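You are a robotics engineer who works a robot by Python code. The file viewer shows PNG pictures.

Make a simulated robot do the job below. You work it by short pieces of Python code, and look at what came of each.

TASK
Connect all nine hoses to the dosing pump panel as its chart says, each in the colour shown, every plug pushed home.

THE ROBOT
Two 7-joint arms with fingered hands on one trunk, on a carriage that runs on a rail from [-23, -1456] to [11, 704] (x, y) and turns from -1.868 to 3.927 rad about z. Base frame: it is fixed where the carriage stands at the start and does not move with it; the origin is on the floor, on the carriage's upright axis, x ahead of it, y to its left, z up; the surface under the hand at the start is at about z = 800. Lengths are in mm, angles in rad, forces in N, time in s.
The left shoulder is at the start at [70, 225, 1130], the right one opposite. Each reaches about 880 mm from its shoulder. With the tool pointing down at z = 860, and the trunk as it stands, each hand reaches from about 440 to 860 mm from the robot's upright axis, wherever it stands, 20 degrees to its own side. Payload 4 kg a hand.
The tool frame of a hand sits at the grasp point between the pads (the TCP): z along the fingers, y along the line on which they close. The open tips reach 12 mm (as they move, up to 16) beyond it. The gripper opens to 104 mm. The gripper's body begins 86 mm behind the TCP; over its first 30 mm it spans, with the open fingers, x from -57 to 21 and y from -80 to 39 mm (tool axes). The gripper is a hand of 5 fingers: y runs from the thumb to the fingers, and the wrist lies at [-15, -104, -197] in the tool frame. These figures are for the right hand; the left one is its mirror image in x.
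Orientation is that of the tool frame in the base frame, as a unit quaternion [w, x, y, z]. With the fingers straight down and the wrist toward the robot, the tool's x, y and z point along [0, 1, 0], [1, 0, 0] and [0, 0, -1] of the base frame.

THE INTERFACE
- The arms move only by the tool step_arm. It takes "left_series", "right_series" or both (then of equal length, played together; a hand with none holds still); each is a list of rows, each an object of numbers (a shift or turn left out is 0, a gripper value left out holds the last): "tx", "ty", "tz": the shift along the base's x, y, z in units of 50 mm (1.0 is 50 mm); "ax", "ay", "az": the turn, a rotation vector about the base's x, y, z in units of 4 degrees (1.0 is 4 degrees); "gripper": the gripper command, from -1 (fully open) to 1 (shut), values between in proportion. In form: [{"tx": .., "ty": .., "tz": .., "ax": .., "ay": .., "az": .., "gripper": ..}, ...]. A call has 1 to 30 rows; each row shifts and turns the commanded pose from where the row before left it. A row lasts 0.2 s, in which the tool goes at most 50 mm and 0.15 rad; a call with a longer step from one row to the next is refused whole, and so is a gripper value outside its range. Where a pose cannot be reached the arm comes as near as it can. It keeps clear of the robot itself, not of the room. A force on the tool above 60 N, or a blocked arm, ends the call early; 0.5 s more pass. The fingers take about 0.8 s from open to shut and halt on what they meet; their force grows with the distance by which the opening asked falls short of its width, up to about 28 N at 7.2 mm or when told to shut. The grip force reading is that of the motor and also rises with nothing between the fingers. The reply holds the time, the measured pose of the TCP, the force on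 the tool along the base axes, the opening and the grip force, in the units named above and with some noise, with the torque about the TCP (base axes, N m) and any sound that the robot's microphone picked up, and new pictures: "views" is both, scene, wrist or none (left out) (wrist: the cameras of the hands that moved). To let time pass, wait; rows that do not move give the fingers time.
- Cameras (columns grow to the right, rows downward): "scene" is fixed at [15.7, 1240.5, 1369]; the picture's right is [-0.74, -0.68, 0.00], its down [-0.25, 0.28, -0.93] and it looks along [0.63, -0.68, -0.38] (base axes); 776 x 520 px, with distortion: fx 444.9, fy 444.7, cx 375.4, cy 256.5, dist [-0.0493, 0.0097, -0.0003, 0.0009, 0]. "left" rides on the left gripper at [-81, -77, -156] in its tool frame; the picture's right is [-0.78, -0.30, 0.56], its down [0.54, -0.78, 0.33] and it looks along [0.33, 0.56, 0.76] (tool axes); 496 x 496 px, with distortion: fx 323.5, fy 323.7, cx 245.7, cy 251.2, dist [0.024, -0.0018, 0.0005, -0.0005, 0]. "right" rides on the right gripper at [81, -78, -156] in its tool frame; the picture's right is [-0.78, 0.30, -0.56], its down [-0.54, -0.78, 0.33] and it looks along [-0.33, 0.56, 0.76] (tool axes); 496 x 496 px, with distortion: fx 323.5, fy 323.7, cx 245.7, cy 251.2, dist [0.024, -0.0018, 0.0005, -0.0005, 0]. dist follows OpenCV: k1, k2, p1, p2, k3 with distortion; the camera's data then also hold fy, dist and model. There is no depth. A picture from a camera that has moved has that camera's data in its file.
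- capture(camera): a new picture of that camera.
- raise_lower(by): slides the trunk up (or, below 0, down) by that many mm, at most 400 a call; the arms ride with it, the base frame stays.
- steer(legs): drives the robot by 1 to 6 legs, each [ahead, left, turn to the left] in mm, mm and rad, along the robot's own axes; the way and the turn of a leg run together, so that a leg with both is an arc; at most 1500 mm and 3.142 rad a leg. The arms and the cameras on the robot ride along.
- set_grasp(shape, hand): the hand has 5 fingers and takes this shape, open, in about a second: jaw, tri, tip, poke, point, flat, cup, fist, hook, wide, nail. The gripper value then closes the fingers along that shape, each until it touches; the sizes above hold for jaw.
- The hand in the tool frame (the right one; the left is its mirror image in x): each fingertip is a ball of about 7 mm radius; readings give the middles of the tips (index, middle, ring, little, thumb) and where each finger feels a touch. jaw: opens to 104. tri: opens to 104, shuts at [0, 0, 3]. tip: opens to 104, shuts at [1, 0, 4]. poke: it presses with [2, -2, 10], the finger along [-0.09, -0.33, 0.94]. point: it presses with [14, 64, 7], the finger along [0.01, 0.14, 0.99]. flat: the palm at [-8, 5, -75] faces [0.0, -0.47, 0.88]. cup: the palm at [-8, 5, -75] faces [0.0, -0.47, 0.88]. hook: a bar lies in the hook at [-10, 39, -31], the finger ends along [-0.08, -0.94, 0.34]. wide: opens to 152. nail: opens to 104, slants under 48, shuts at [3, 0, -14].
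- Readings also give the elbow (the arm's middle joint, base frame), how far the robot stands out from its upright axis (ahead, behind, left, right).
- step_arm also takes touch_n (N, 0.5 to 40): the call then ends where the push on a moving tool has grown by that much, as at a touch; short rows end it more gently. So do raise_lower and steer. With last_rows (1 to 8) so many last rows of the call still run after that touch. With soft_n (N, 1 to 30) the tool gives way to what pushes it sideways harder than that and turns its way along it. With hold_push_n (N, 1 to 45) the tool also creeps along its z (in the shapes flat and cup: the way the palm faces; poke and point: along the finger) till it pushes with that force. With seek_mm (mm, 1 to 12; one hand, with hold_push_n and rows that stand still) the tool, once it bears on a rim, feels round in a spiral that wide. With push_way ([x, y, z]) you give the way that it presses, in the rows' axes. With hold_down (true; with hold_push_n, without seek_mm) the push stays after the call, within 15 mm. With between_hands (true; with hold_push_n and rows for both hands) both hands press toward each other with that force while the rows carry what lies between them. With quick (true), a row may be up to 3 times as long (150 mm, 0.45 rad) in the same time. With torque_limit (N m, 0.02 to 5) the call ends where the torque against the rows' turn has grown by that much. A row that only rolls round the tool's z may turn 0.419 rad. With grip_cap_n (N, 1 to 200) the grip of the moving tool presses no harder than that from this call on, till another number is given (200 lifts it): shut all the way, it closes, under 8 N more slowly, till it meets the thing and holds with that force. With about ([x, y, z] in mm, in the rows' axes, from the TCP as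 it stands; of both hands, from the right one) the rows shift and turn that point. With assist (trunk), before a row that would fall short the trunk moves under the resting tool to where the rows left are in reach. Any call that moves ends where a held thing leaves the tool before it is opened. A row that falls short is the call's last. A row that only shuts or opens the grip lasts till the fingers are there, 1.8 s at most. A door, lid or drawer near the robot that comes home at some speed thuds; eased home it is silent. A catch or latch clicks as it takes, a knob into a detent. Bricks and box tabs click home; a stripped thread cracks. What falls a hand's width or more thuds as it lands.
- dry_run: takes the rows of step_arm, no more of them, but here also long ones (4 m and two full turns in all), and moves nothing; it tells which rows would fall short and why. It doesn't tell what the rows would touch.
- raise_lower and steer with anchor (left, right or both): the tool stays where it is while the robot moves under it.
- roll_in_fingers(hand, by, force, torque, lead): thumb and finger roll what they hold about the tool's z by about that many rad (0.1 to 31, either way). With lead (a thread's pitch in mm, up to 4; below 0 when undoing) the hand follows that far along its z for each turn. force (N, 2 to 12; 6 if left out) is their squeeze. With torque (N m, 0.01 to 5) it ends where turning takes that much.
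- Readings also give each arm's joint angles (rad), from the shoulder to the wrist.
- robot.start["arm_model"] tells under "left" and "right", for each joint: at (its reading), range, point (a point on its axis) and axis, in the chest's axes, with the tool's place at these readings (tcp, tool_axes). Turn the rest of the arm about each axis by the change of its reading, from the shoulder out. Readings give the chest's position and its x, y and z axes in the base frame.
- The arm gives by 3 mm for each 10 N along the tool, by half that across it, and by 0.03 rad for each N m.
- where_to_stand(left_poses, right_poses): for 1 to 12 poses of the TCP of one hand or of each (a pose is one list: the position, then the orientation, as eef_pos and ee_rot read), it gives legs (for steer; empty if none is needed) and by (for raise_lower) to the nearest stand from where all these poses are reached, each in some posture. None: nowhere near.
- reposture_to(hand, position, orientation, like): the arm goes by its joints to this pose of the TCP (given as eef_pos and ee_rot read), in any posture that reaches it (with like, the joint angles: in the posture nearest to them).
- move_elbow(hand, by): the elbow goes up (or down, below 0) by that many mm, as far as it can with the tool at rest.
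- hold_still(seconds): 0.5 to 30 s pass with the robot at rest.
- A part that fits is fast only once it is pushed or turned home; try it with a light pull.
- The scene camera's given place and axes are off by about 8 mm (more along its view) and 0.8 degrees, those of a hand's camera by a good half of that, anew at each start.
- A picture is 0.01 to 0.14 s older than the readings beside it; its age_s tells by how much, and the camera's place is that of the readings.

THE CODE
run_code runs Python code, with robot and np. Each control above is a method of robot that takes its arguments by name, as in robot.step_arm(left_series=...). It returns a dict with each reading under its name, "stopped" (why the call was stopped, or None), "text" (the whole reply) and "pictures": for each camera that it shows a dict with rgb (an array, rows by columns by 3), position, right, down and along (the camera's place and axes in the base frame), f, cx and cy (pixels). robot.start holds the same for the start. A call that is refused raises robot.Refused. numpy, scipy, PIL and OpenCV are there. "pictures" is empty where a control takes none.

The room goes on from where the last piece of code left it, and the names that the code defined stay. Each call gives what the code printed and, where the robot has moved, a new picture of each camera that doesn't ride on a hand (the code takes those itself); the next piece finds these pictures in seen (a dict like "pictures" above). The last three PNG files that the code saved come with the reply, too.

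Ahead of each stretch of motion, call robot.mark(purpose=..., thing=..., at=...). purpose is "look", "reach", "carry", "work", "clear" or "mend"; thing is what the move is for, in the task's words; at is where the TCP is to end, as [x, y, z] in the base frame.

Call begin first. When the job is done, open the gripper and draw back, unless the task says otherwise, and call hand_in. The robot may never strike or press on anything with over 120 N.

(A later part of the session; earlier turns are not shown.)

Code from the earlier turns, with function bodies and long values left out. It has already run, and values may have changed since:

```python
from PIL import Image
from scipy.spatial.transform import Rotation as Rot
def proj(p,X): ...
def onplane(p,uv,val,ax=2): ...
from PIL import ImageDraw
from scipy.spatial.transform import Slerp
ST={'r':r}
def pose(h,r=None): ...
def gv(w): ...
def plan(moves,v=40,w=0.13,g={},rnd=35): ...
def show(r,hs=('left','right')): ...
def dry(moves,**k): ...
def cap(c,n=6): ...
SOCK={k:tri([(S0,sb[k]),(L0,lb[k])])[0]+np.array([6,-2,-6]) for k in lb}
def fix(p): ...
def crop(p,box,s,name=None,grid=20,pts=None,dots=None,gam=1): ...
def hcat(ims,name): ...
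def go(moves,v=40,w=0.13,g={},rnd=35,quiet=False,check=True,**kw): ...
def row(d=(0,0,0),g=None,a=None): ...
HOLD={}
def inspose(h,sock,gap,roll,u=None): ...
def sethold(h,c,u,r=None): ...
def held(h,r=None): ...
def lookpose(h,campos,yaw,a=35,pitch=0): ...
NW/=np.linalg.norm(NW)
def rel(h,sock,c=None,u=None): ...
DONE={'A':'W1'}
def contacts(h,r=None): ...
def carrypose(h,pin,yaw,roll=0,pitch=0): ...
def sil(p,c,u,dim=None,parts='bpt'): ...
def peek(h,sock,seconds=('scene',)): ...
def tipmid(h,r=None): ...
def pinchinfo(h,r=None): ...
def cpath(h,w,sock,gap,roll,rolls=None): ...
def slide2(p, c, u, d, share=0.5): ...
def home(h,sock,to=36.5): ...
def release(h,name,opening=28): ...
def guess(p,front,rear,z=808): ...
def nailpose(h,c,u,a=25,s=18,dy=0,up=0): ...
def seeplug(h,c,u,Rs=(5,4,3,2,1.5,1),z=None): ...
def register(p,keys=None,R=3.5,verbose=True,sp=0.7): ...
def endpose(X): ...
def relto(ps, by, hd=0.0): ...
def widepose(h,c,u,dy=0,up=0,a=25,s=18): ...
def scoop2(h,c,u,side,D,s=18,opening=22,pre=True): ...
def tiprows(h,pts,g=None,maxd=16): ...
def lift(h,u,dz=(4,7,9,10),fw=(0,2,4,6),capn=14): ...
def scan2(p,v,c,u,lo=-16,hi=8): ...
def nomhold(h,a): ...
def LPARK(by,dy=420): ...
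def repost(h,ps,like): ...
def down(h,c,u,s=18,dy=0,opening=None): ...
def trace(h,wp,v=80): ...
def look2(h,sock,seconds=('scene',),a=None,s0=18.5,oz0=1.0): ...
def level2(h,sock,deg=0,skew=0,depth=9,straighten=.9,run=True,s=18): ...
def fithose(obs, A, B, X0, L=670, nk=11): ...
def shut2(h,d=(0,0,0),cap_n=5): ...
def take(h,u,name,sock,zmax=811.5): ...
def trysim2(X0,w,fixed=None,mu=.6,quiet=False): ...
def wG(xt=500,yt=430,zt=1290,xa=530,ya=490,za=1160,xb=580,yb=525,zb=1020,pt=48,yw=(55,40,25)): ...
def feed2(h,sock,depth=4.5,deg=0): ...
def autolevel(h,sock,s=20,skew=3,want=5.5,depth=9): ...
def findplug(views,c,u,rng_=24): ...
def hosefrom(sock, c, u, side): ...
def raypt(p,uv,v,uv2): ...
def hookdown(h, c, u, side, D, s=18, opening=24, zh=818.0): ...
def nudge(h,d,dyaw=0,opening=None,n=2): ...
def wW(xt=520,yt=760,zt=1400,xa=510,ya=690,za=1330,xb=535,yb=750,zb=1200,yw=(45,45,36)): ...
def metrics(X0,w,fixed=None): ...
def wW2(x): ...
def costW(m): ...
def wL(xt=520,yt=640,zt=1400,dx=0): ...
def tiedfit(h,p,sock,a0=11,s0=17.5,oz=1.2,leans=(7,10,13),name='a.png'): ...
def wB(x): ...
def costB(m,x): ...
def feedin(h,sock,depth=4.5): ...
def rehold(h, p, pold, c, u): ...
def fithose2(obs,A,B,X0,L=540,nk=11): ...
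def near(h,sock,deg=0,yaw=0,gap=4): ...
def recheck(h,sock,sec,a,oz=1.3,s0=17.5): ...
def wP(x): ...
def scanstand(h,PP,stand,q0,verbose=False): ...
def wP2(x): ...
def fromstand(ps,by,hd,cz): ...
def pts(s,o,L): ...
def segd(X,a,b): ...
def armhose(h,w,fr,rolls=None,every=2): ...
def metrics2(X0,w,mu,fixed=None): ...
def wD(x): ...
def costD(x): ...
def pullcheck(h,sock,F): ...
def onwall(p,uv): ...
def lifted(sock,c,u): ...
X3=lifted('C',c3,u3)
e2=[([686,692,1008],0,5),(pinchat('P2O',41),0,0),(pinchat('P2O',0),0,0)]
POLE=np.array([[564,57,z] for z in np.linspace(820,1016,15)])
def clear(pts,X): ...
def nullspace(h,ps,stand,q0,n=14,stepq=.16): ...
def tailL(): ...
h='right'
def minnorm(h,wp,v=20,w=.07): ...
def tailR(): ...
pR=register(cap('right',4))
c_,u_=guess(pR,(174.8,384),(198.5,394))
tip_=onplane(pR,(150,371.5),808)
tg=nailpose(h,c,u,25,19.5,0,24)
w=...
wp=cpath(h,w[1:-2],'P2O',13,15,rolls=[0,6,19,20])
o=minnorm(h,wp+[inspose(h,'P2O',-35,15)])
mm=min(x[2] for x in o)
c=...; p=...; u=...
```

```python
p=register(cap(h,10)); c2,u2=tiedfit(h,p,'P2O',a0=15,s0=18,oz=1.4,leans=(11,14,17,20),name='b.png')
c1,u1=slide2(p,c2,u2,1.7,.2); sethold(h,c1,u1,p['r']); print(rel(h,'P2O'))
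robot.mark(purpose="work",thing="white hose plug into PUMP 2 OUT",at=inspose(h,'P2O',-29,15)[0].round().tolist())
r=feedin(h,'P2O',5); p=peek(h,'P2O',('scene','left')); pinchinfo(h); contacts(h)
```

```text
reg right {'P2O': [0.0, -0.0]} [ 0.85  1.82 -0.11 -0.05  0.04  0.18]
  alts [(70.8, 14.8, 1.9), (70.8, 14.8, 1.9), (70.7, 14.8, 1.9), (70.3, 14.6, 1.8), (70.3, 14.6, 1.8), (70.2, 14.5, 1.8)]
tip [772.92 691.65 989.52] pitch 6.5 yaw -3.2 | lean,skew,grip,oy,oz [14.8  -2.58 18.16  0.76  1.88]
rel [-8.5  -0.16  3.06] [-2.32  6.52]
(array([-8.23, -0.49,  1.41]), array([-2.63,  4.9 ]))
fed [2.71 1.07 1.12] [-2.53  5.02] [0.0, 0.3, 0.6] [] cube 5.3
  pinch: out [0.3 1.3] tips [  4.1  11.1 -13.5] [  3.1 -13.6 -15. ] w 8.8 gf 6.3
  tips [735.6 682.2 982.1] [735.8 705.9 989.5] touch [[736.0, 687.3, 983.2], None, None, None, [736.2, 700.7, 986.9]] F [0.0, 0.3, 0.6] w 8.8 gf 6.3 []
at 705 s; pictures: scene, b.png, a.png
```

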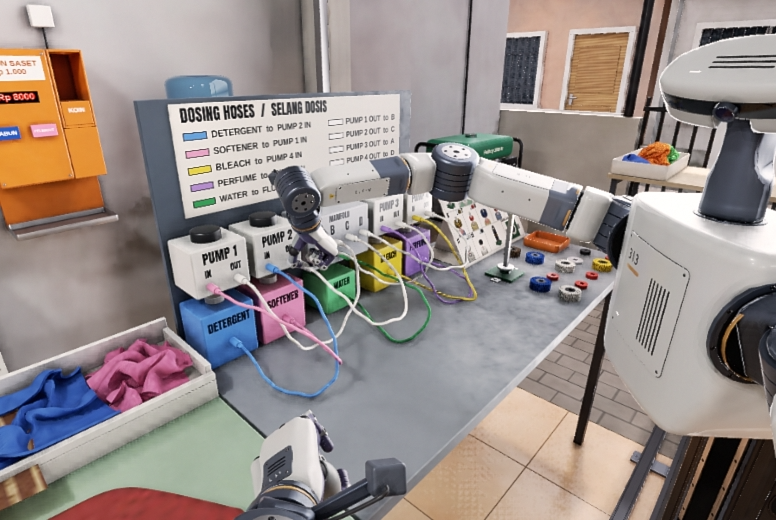

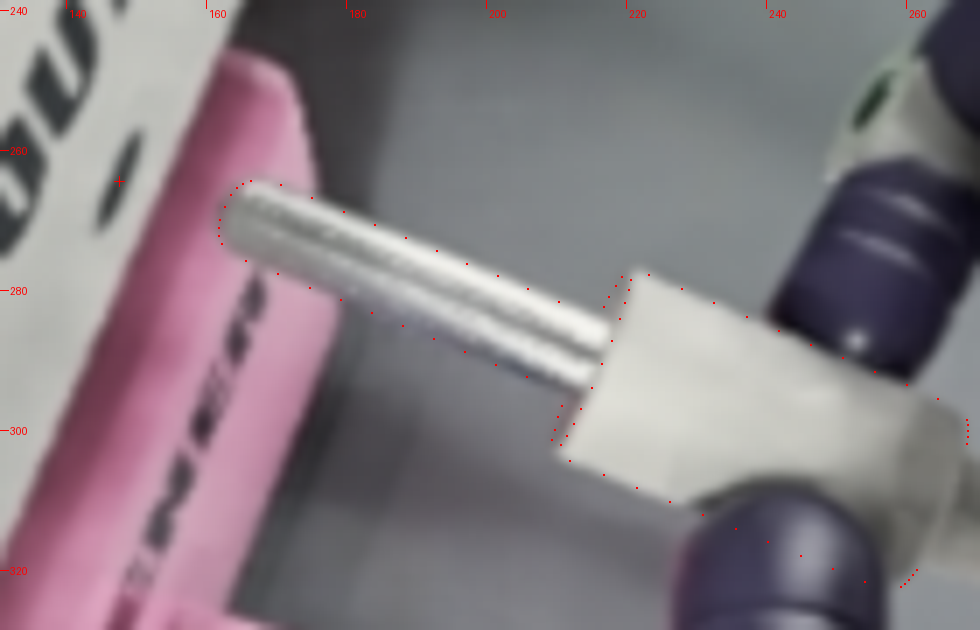

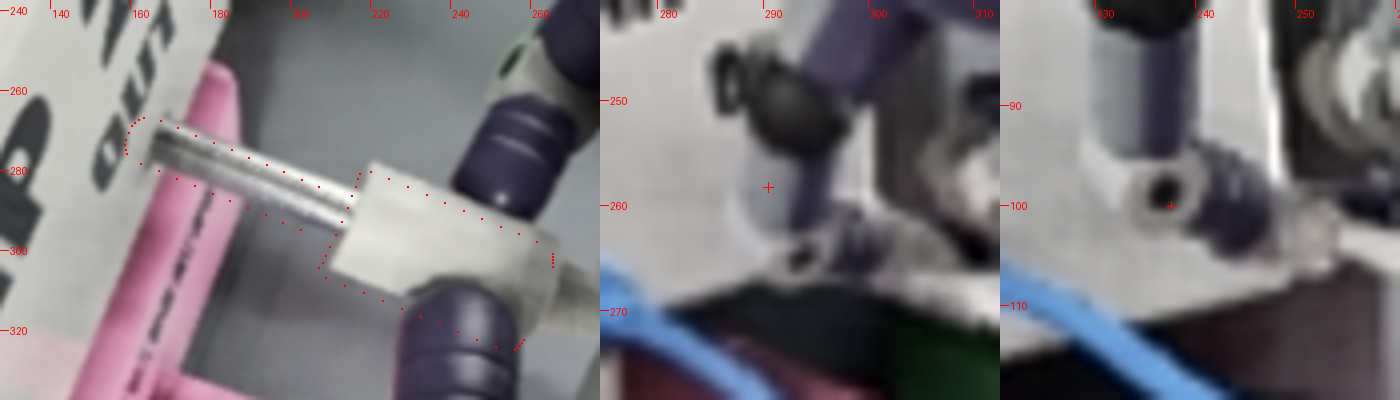

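```python
level2(h,'P2O',2,1,s=18); o=pinchinfo(h)
if o is not None and o<2.6 and ST['r'][h+'_ft_force'][0]>-3: print(home(h,'P2O'))
p=peek(h,'P2O',('scene','left')); contacts(h)
```

```text
cube along [np.float64(5.3), np.float64(6.4), np.float64(7.5)] at 35: -18.5 lat [-0.04 -2.85  2.73]
level [9.49 0.12 1.2 ] [-0.44  0.56] [0.1, 0.0, -1.0] cube 7.7 []
  pinch: out [1.5 1.6] tips [  4.1  11.1 -13.5] [  3.1 -13.6 -15. ] w 8.8 gf 6.2
  pinch: out [1.5 1.6] tips [  4.1  11.1 -13.5] [  3.1 -13.6 -15. ] w 8.8 gf 6.2
  pinch: out [2.3 0.6] tips [  3.2  10.4 -14.2] [  1.9 -12.8 -14.3] w 7.7 gf 23.4
half [18.53 -0.47 -0.95] [-6.4, 0.2, -2.2] []
  pinch: out [1.9 2.2] tips [  3.2  10.4 -14.2] [  1.1 -13.4 -15.7] w 7.4 gf 24.2
push [30.83 -0.07 -0.76] [-10.8, -0.43, -3.61] []
  pinch: out [2.3 2.2] tips [  3.3  10.4 -13.4] [  1.1 -13.4 -15.7] w 7.3 gf 24.1
push [33.11  1.26  0.04] [-14.74, -2.03, -4.33] ['heard: snap']
pull [29.36  2.59 -0.76] [4.29, 1.45, -0.77] []
True
  tips [762.6 682.1 984.6] [763.  705.2 992. ] touch [[764.3, 685.9, 983.7], None, None, None, [764.8, 700.5, 988.1]] F [4.3, 1.2, -0.3] w 7.1 gf 24.3 []
at 710 s; pictures: scene, a.png
```

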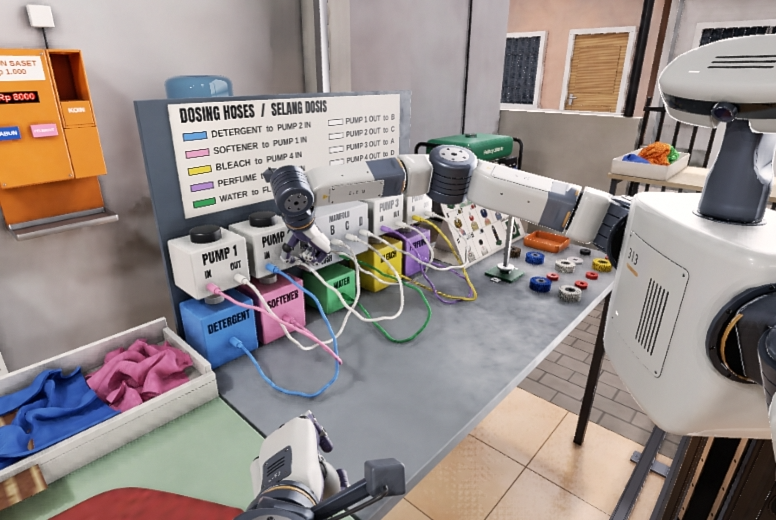

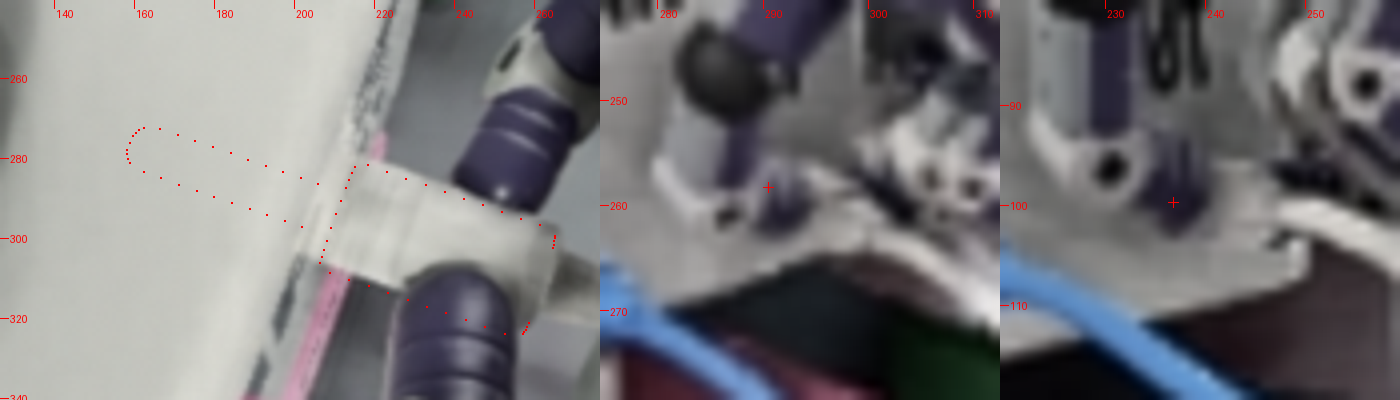

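```python
DONE['P2O']='W3'; print(len(DONE),DONE)
best=None
for cam,yw in (([400,300,1290],10),([420,330,1290],5),([430,360,1280],0)):
    RE=lookpose('right',cam,yw); P_,R_=pose(h); up=-R_[:,2]; Rm=Slerp([0,1],Rot.from_matrix([R_,RE[1]]))(.2).as_matrix()
    tl=[(P_+25*up-4*NW,None),(P_+60*up-55*NW,None),(np.array([630,640,1075.]),Rm),RE]
    t_=robot.dry_run(**plan({h:tl},rnd=20,w=.145))['text']; o=minnorm(h,tl); print(RE[0].round(),t_[:60].replace('\n',' '),'pole %.0f'%min(clear(x[3],POLE) for x in o),'m %.2f'%min(x[2] for x in o),o[-1][1].round(2),o[-1][3][3].round())
```

```text
18 {'A': 'W1', 'BLE': 'YEL', 'P4I': 'YEL', 'P3O': 'W1', 'P3I': 'PUR', 'PER': 'PUR', 'WAT': 'GRN', 'FL': 'GRN', 'P1O': 'W2', 'B': 'W2', 'DET': 'blue', 'P2I': 'blue', 'SOF': 'pink', 'P1I': 'pink', 'C': 'W3', 'P4O': 'W4', 'D': 'W4', 'P2O': 'W3'}
[ 473.  336. 1116.] every row is in reach right fingertips at the last pose, as  pole 189 m 0.05 [ 2.62  2.1  -1.43  2.3  -1.3   1.83 -2.14] [319.  79. 979.]
[ 496.  360. 1116.] every row is in reach right fingertips at the last pose, as  pole 188 m 0.07 [ 2.58  2.04 -1.49  2.34 -1.41  1.75 -2.03] [327.  76. 995.]
[ 508.  383. 1106.] every row is in reach right fingertips at the last pose, as  pole 188 m 0.06 [ 2.53  2.01 -1.55  2.4  -1.52  1.68 -1.89] [ 331.   74. 1006.]
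at 710 s; pictures: scene
```

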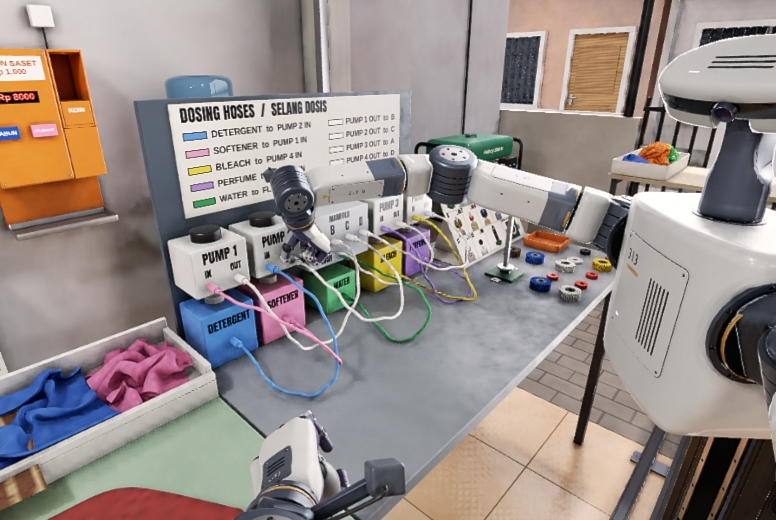

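```python
HOLD[h]=nomhold(h,22); RE=carrypose(h,[500,690,1150],58,12,14); P_,R_=pose(h); up=-R_[:,2]; Rm=Slerp([0,1],Rot.from_matrix([R_,RE[1]]))(.25).as_matrix()
def tailR():
    P_,R_=pose(h); return [(P_+25*up-4*NW,None),(P_+60*up-55*NW,None),(np.array([620,685,1080.]),Rm),RE]
o=minnorm(h,tailR()); print('m %.2f'%min(x[2] for x in o),o[-1][1].round(2),o[-1][3][3].round()); t_=robot.dry_run(**plan({h:tailR()},rnd=20))['text']; print(t_[:40]); assert 'every row' in t_
wp=release(h,'white hose',22); robot.mark(purpose="clear",thing="white hose",at=RE[0].round().tolist())
rows=plan({h:tailR()},rnd=20)['right_series']; rows[6]['gripper']=-1.0; lrows=[row() for _ in rows]; lrows[6]['gripper']=-1.0
r=robot.step_arm(right_series=rows,left_series=lrows); ST['r']=r; show(r,('left','right'))
v=fix(cap('scene',12)); pR=fix(cap('right',8)); pL=fix(cap('left',8))
crop(v,(160,165,500,410),4.5,'a.png',50); crop(pR,(0,0,496,496),2.2,'b.png',50); crop(pL,(90,0,496,280),3.6,'c.png',50)
```

```text
m 0.07 [ 2.21  0.75 -1.64  2.1  -1.7   1.73 -0.44] [ 497.  325. 1266.]
every row is in reach
right fingertips a
left [311.4 988.9 949.5] F [0.1 0.3 1. ] w 98.4 gf 0.0 q [ 1.14  1.03 -1.12  1.49  2.46 -1.13 -0.7 ] elb [-105. 1058. 1039.]
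right [ 500.1  699.9 1137.5] F [ 1.1  0.6 -0.4] w 100.4 gf 0.0 q [ 2.39  0.71 -1.84  2.1  -1.62  1.6  -0.41] elb [ 472.  318. 1305.]
  | left joints allow a turn about the tool's z of: [1.222, -3.665]
  | right joints allow a turn about the tool's z of: [4.014, -1.92]
at 714 s; pictures: scene, a.png, b.png, c.png
```

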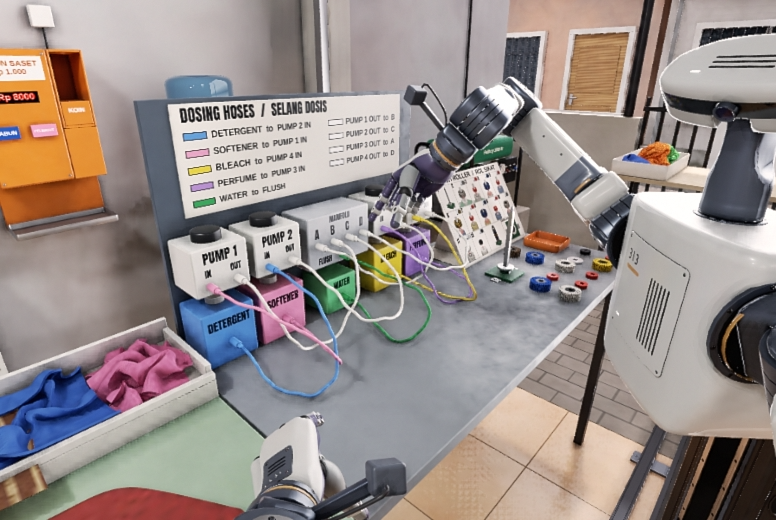

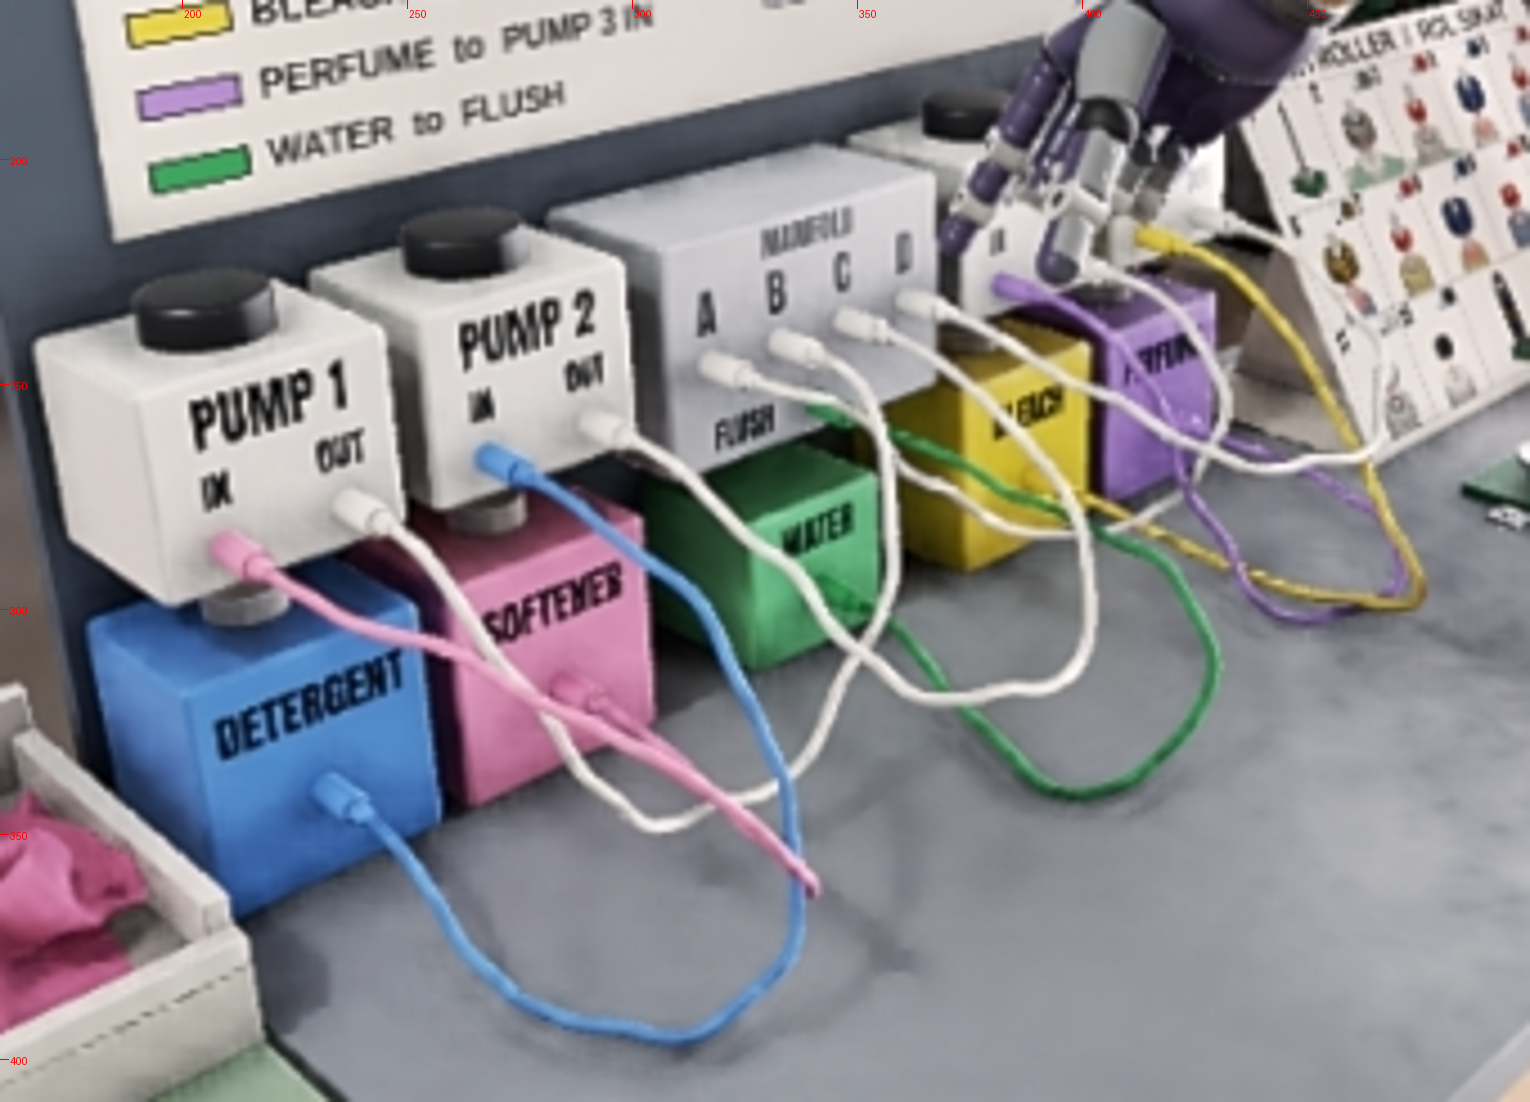

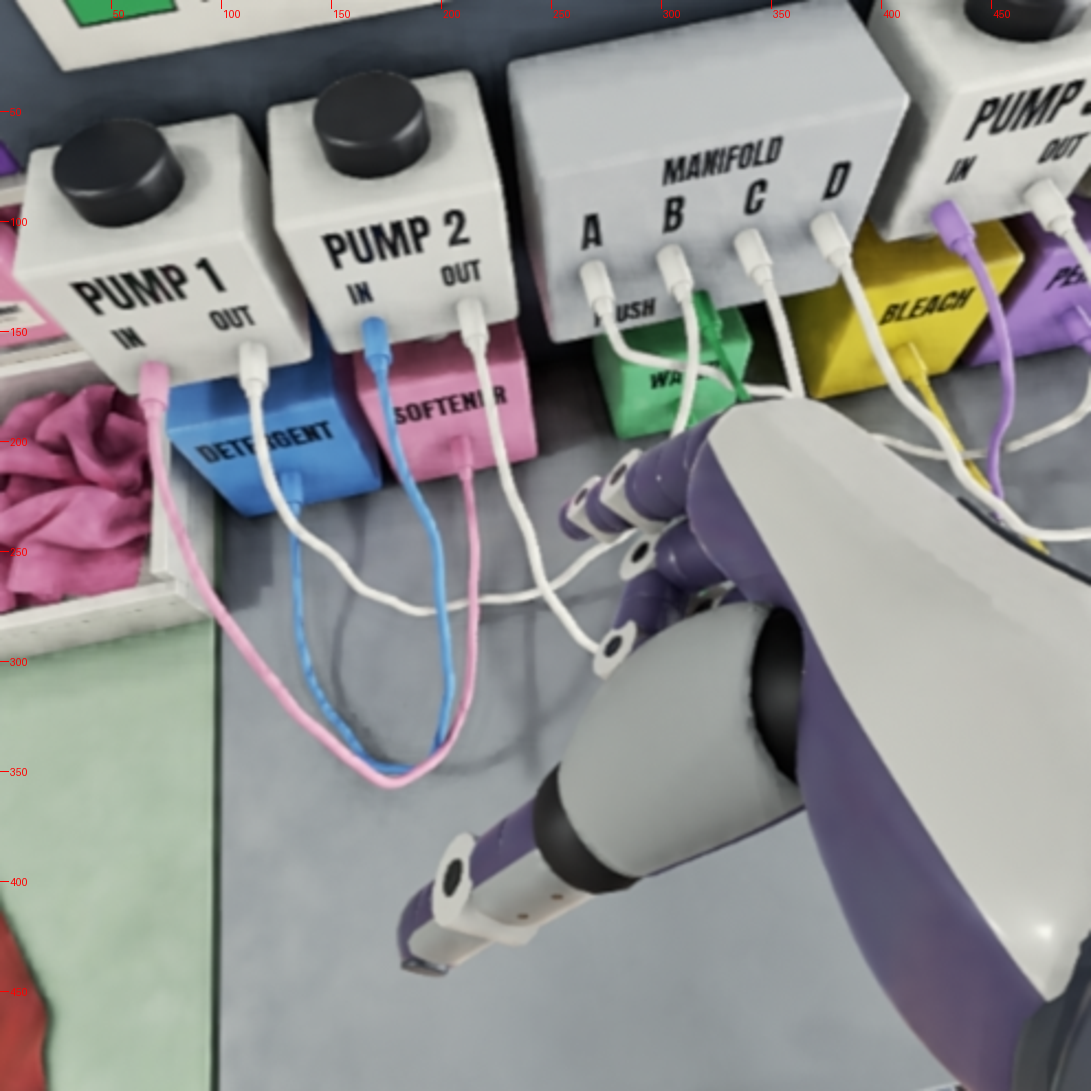

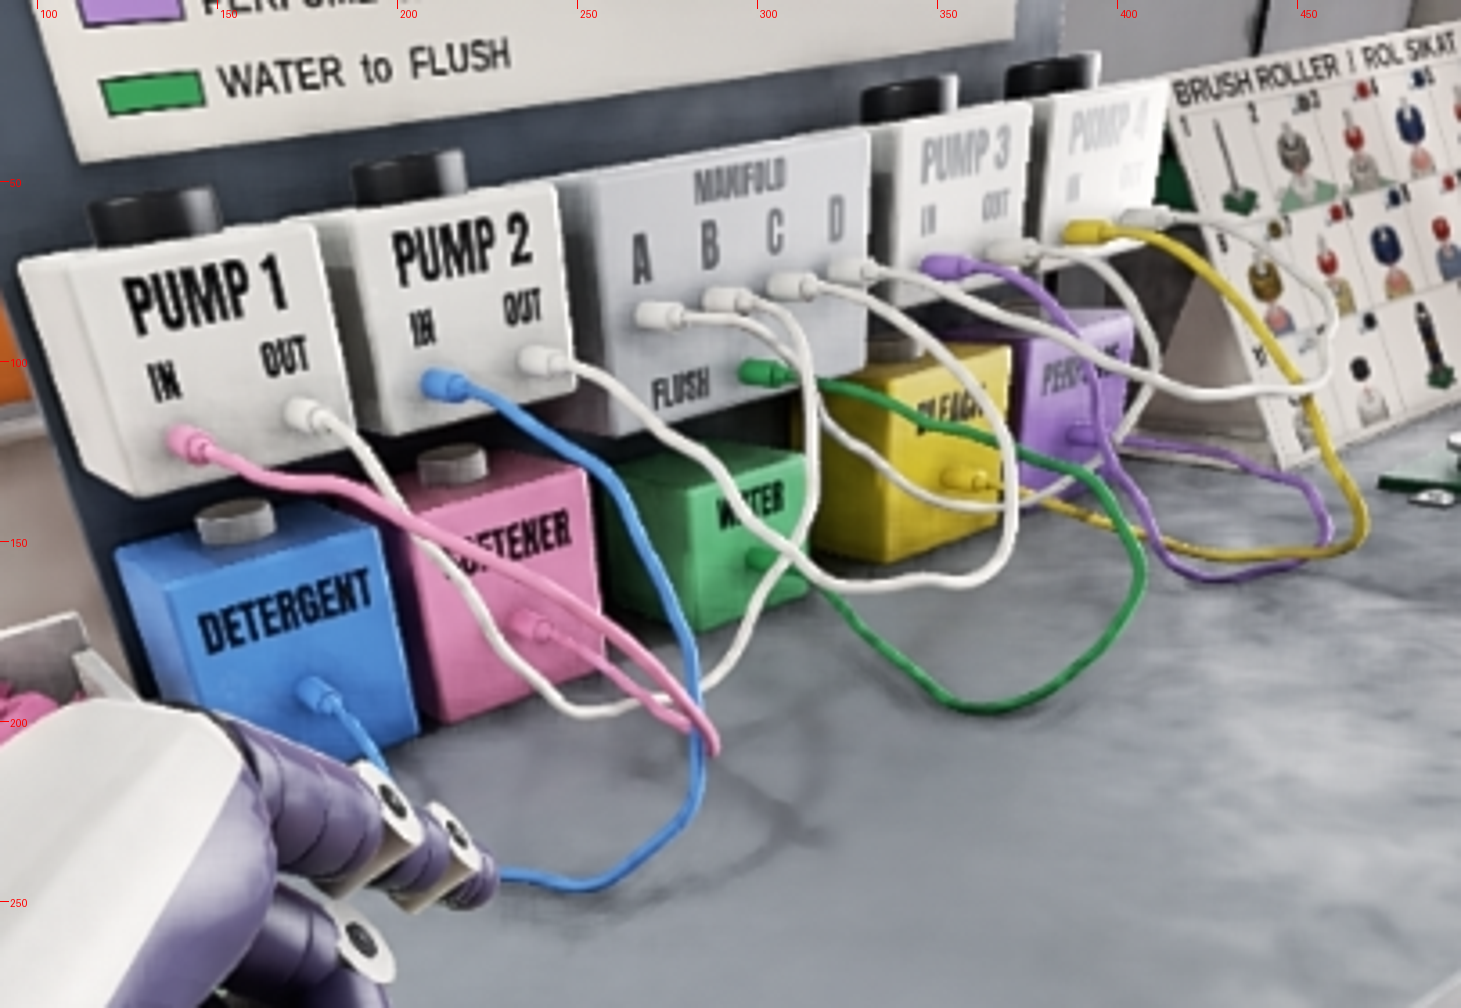

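```python
order=['P1I','P1O','P2I','P2O','A','B','C','D','FL','P3I','P3O','P4I','P4O','DET','SOF','WAT','BLE','PER']
def tile(p,k,size=190):
    c=SOCK[k]; m=proj(p,c-16*NW); hh=int(27*p['f']/np.linalg.norm(c-p['position']))+1
    if not(hh<m[0]<p['rgb'].shape[1]-hh and hh<m[1]<p['rgb'].shape[0]-hh): return Image.new('RGB',(size,size))
    im=crop(p,(m[0]-hh,m[1]-hh,m[0]+hh,m[1]+hh),size/(2*hh),None,1000,None,sil(p,c,NW,None,'bc')[0]).resize((size,size)); ImageDraw.Draw(im).text((3,size-14),k,fill='black'); return im
G=Image.new('RGB',(190*9,190*6))
for j,p_ in enumerate((pR,pL,v)):
    for i,k in enumerate(order): G.paste(tile(p_,k),(190*(i%9),190*(j+3*(i//9))))
G.save('a.png')
s0=robot.start['pictures']['scene']; s0=dict(v,rgb=s0['rgb'])
hcat([crop(s0,(420,150,650,320),3.4,None,50),crop(v,(420,150,650,320),3.4,None,50)],'b.png')
hcat([crop(s0,(160,85,410,225),3.2,None,500),crop(s0,(0,300,260,520),2,None,500),crop(v,(0,300,260,520),2,None,500)],'c.png')
```

```text
at 714 s; pictures: a.png, b.png, c.png
```

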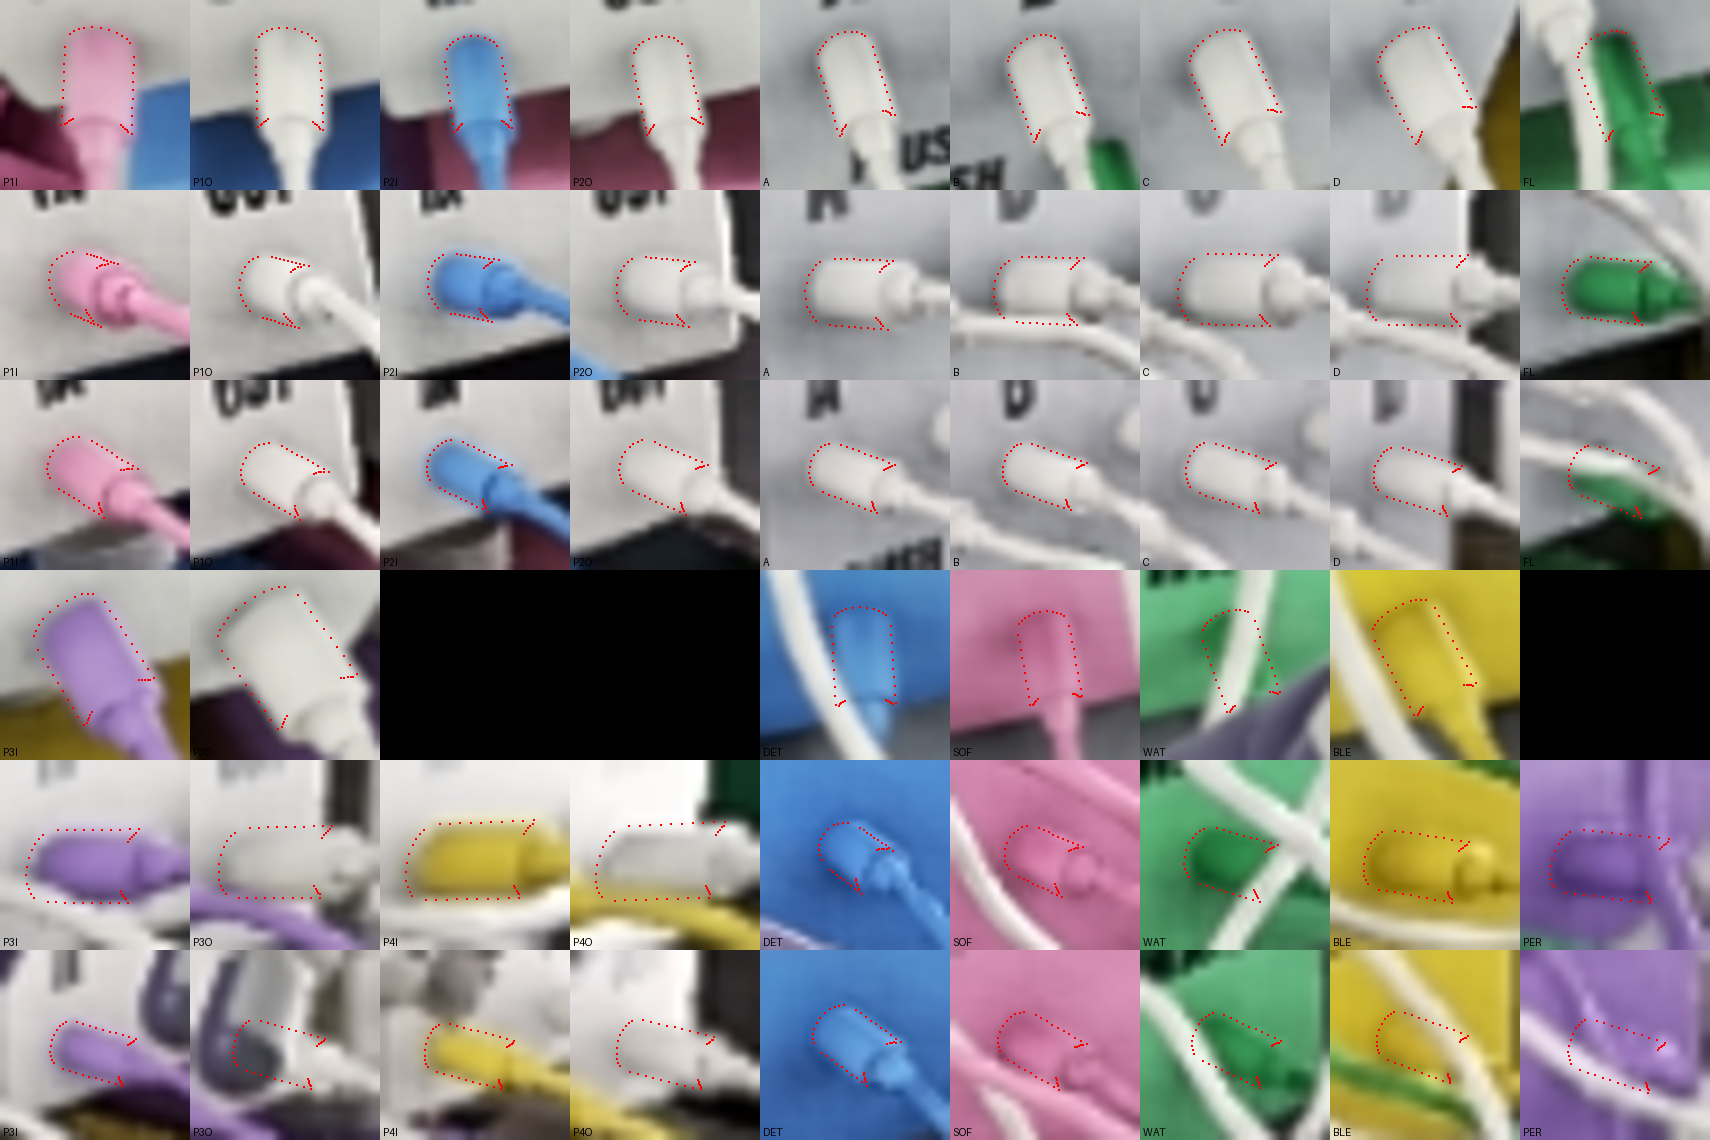

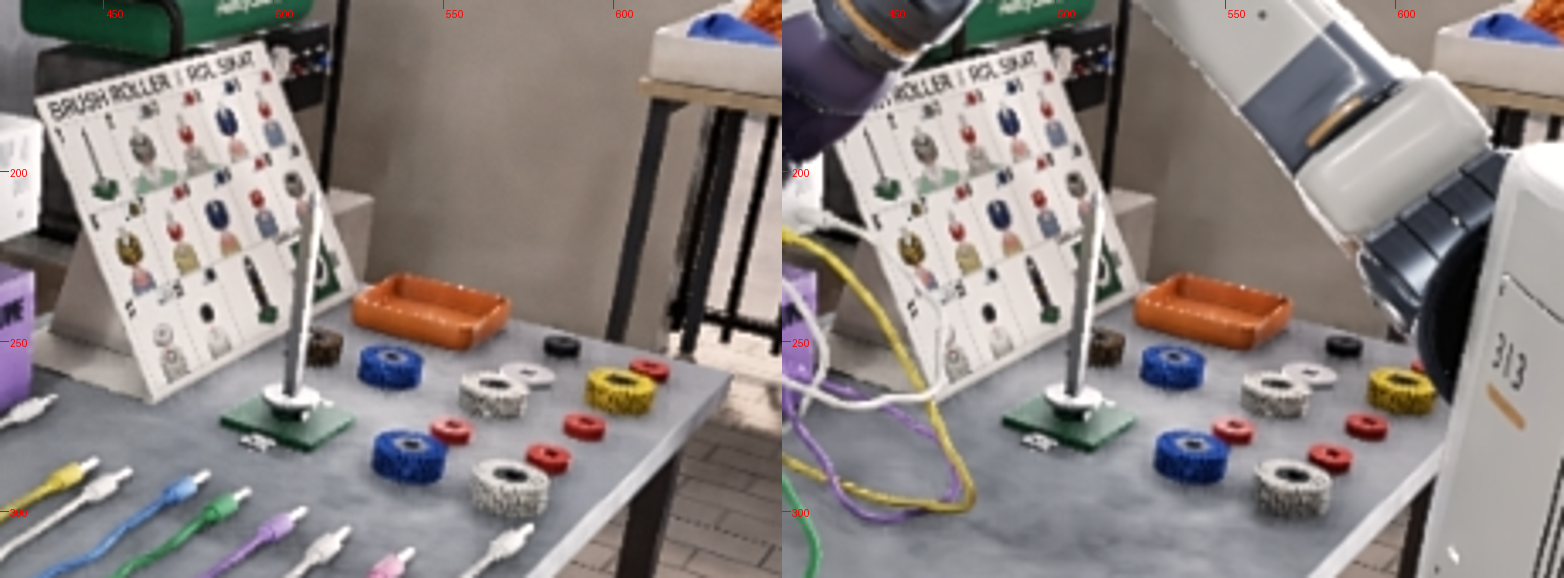

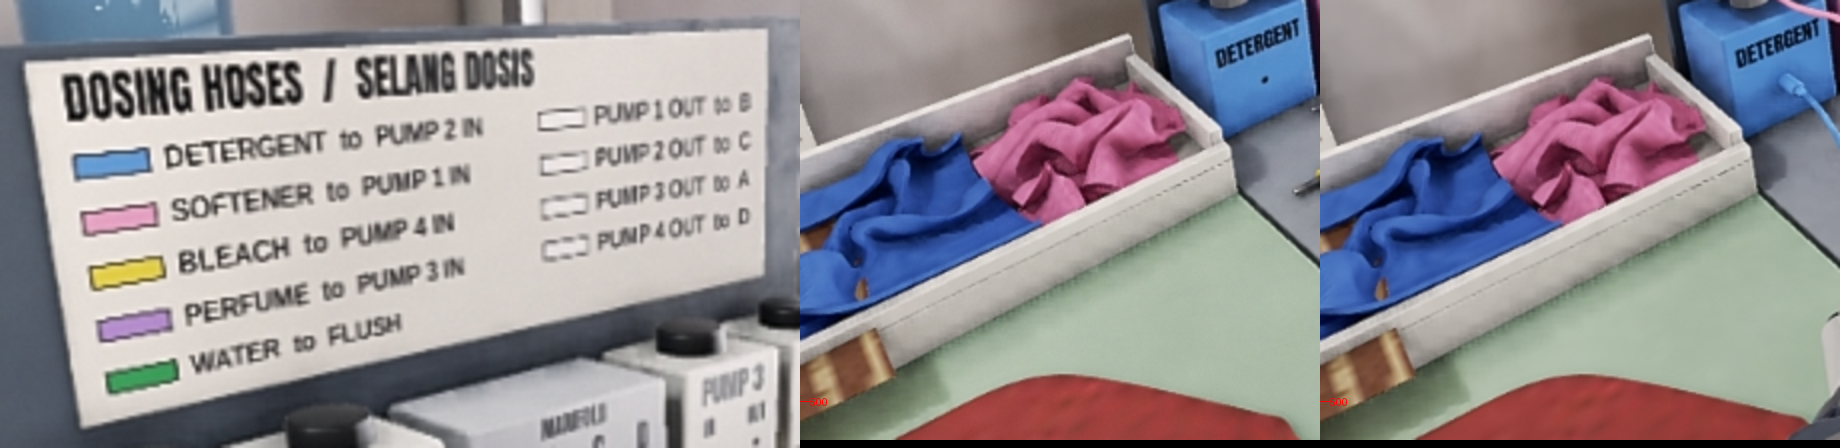

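Request:
hand_in()

```text
Handed in.
```

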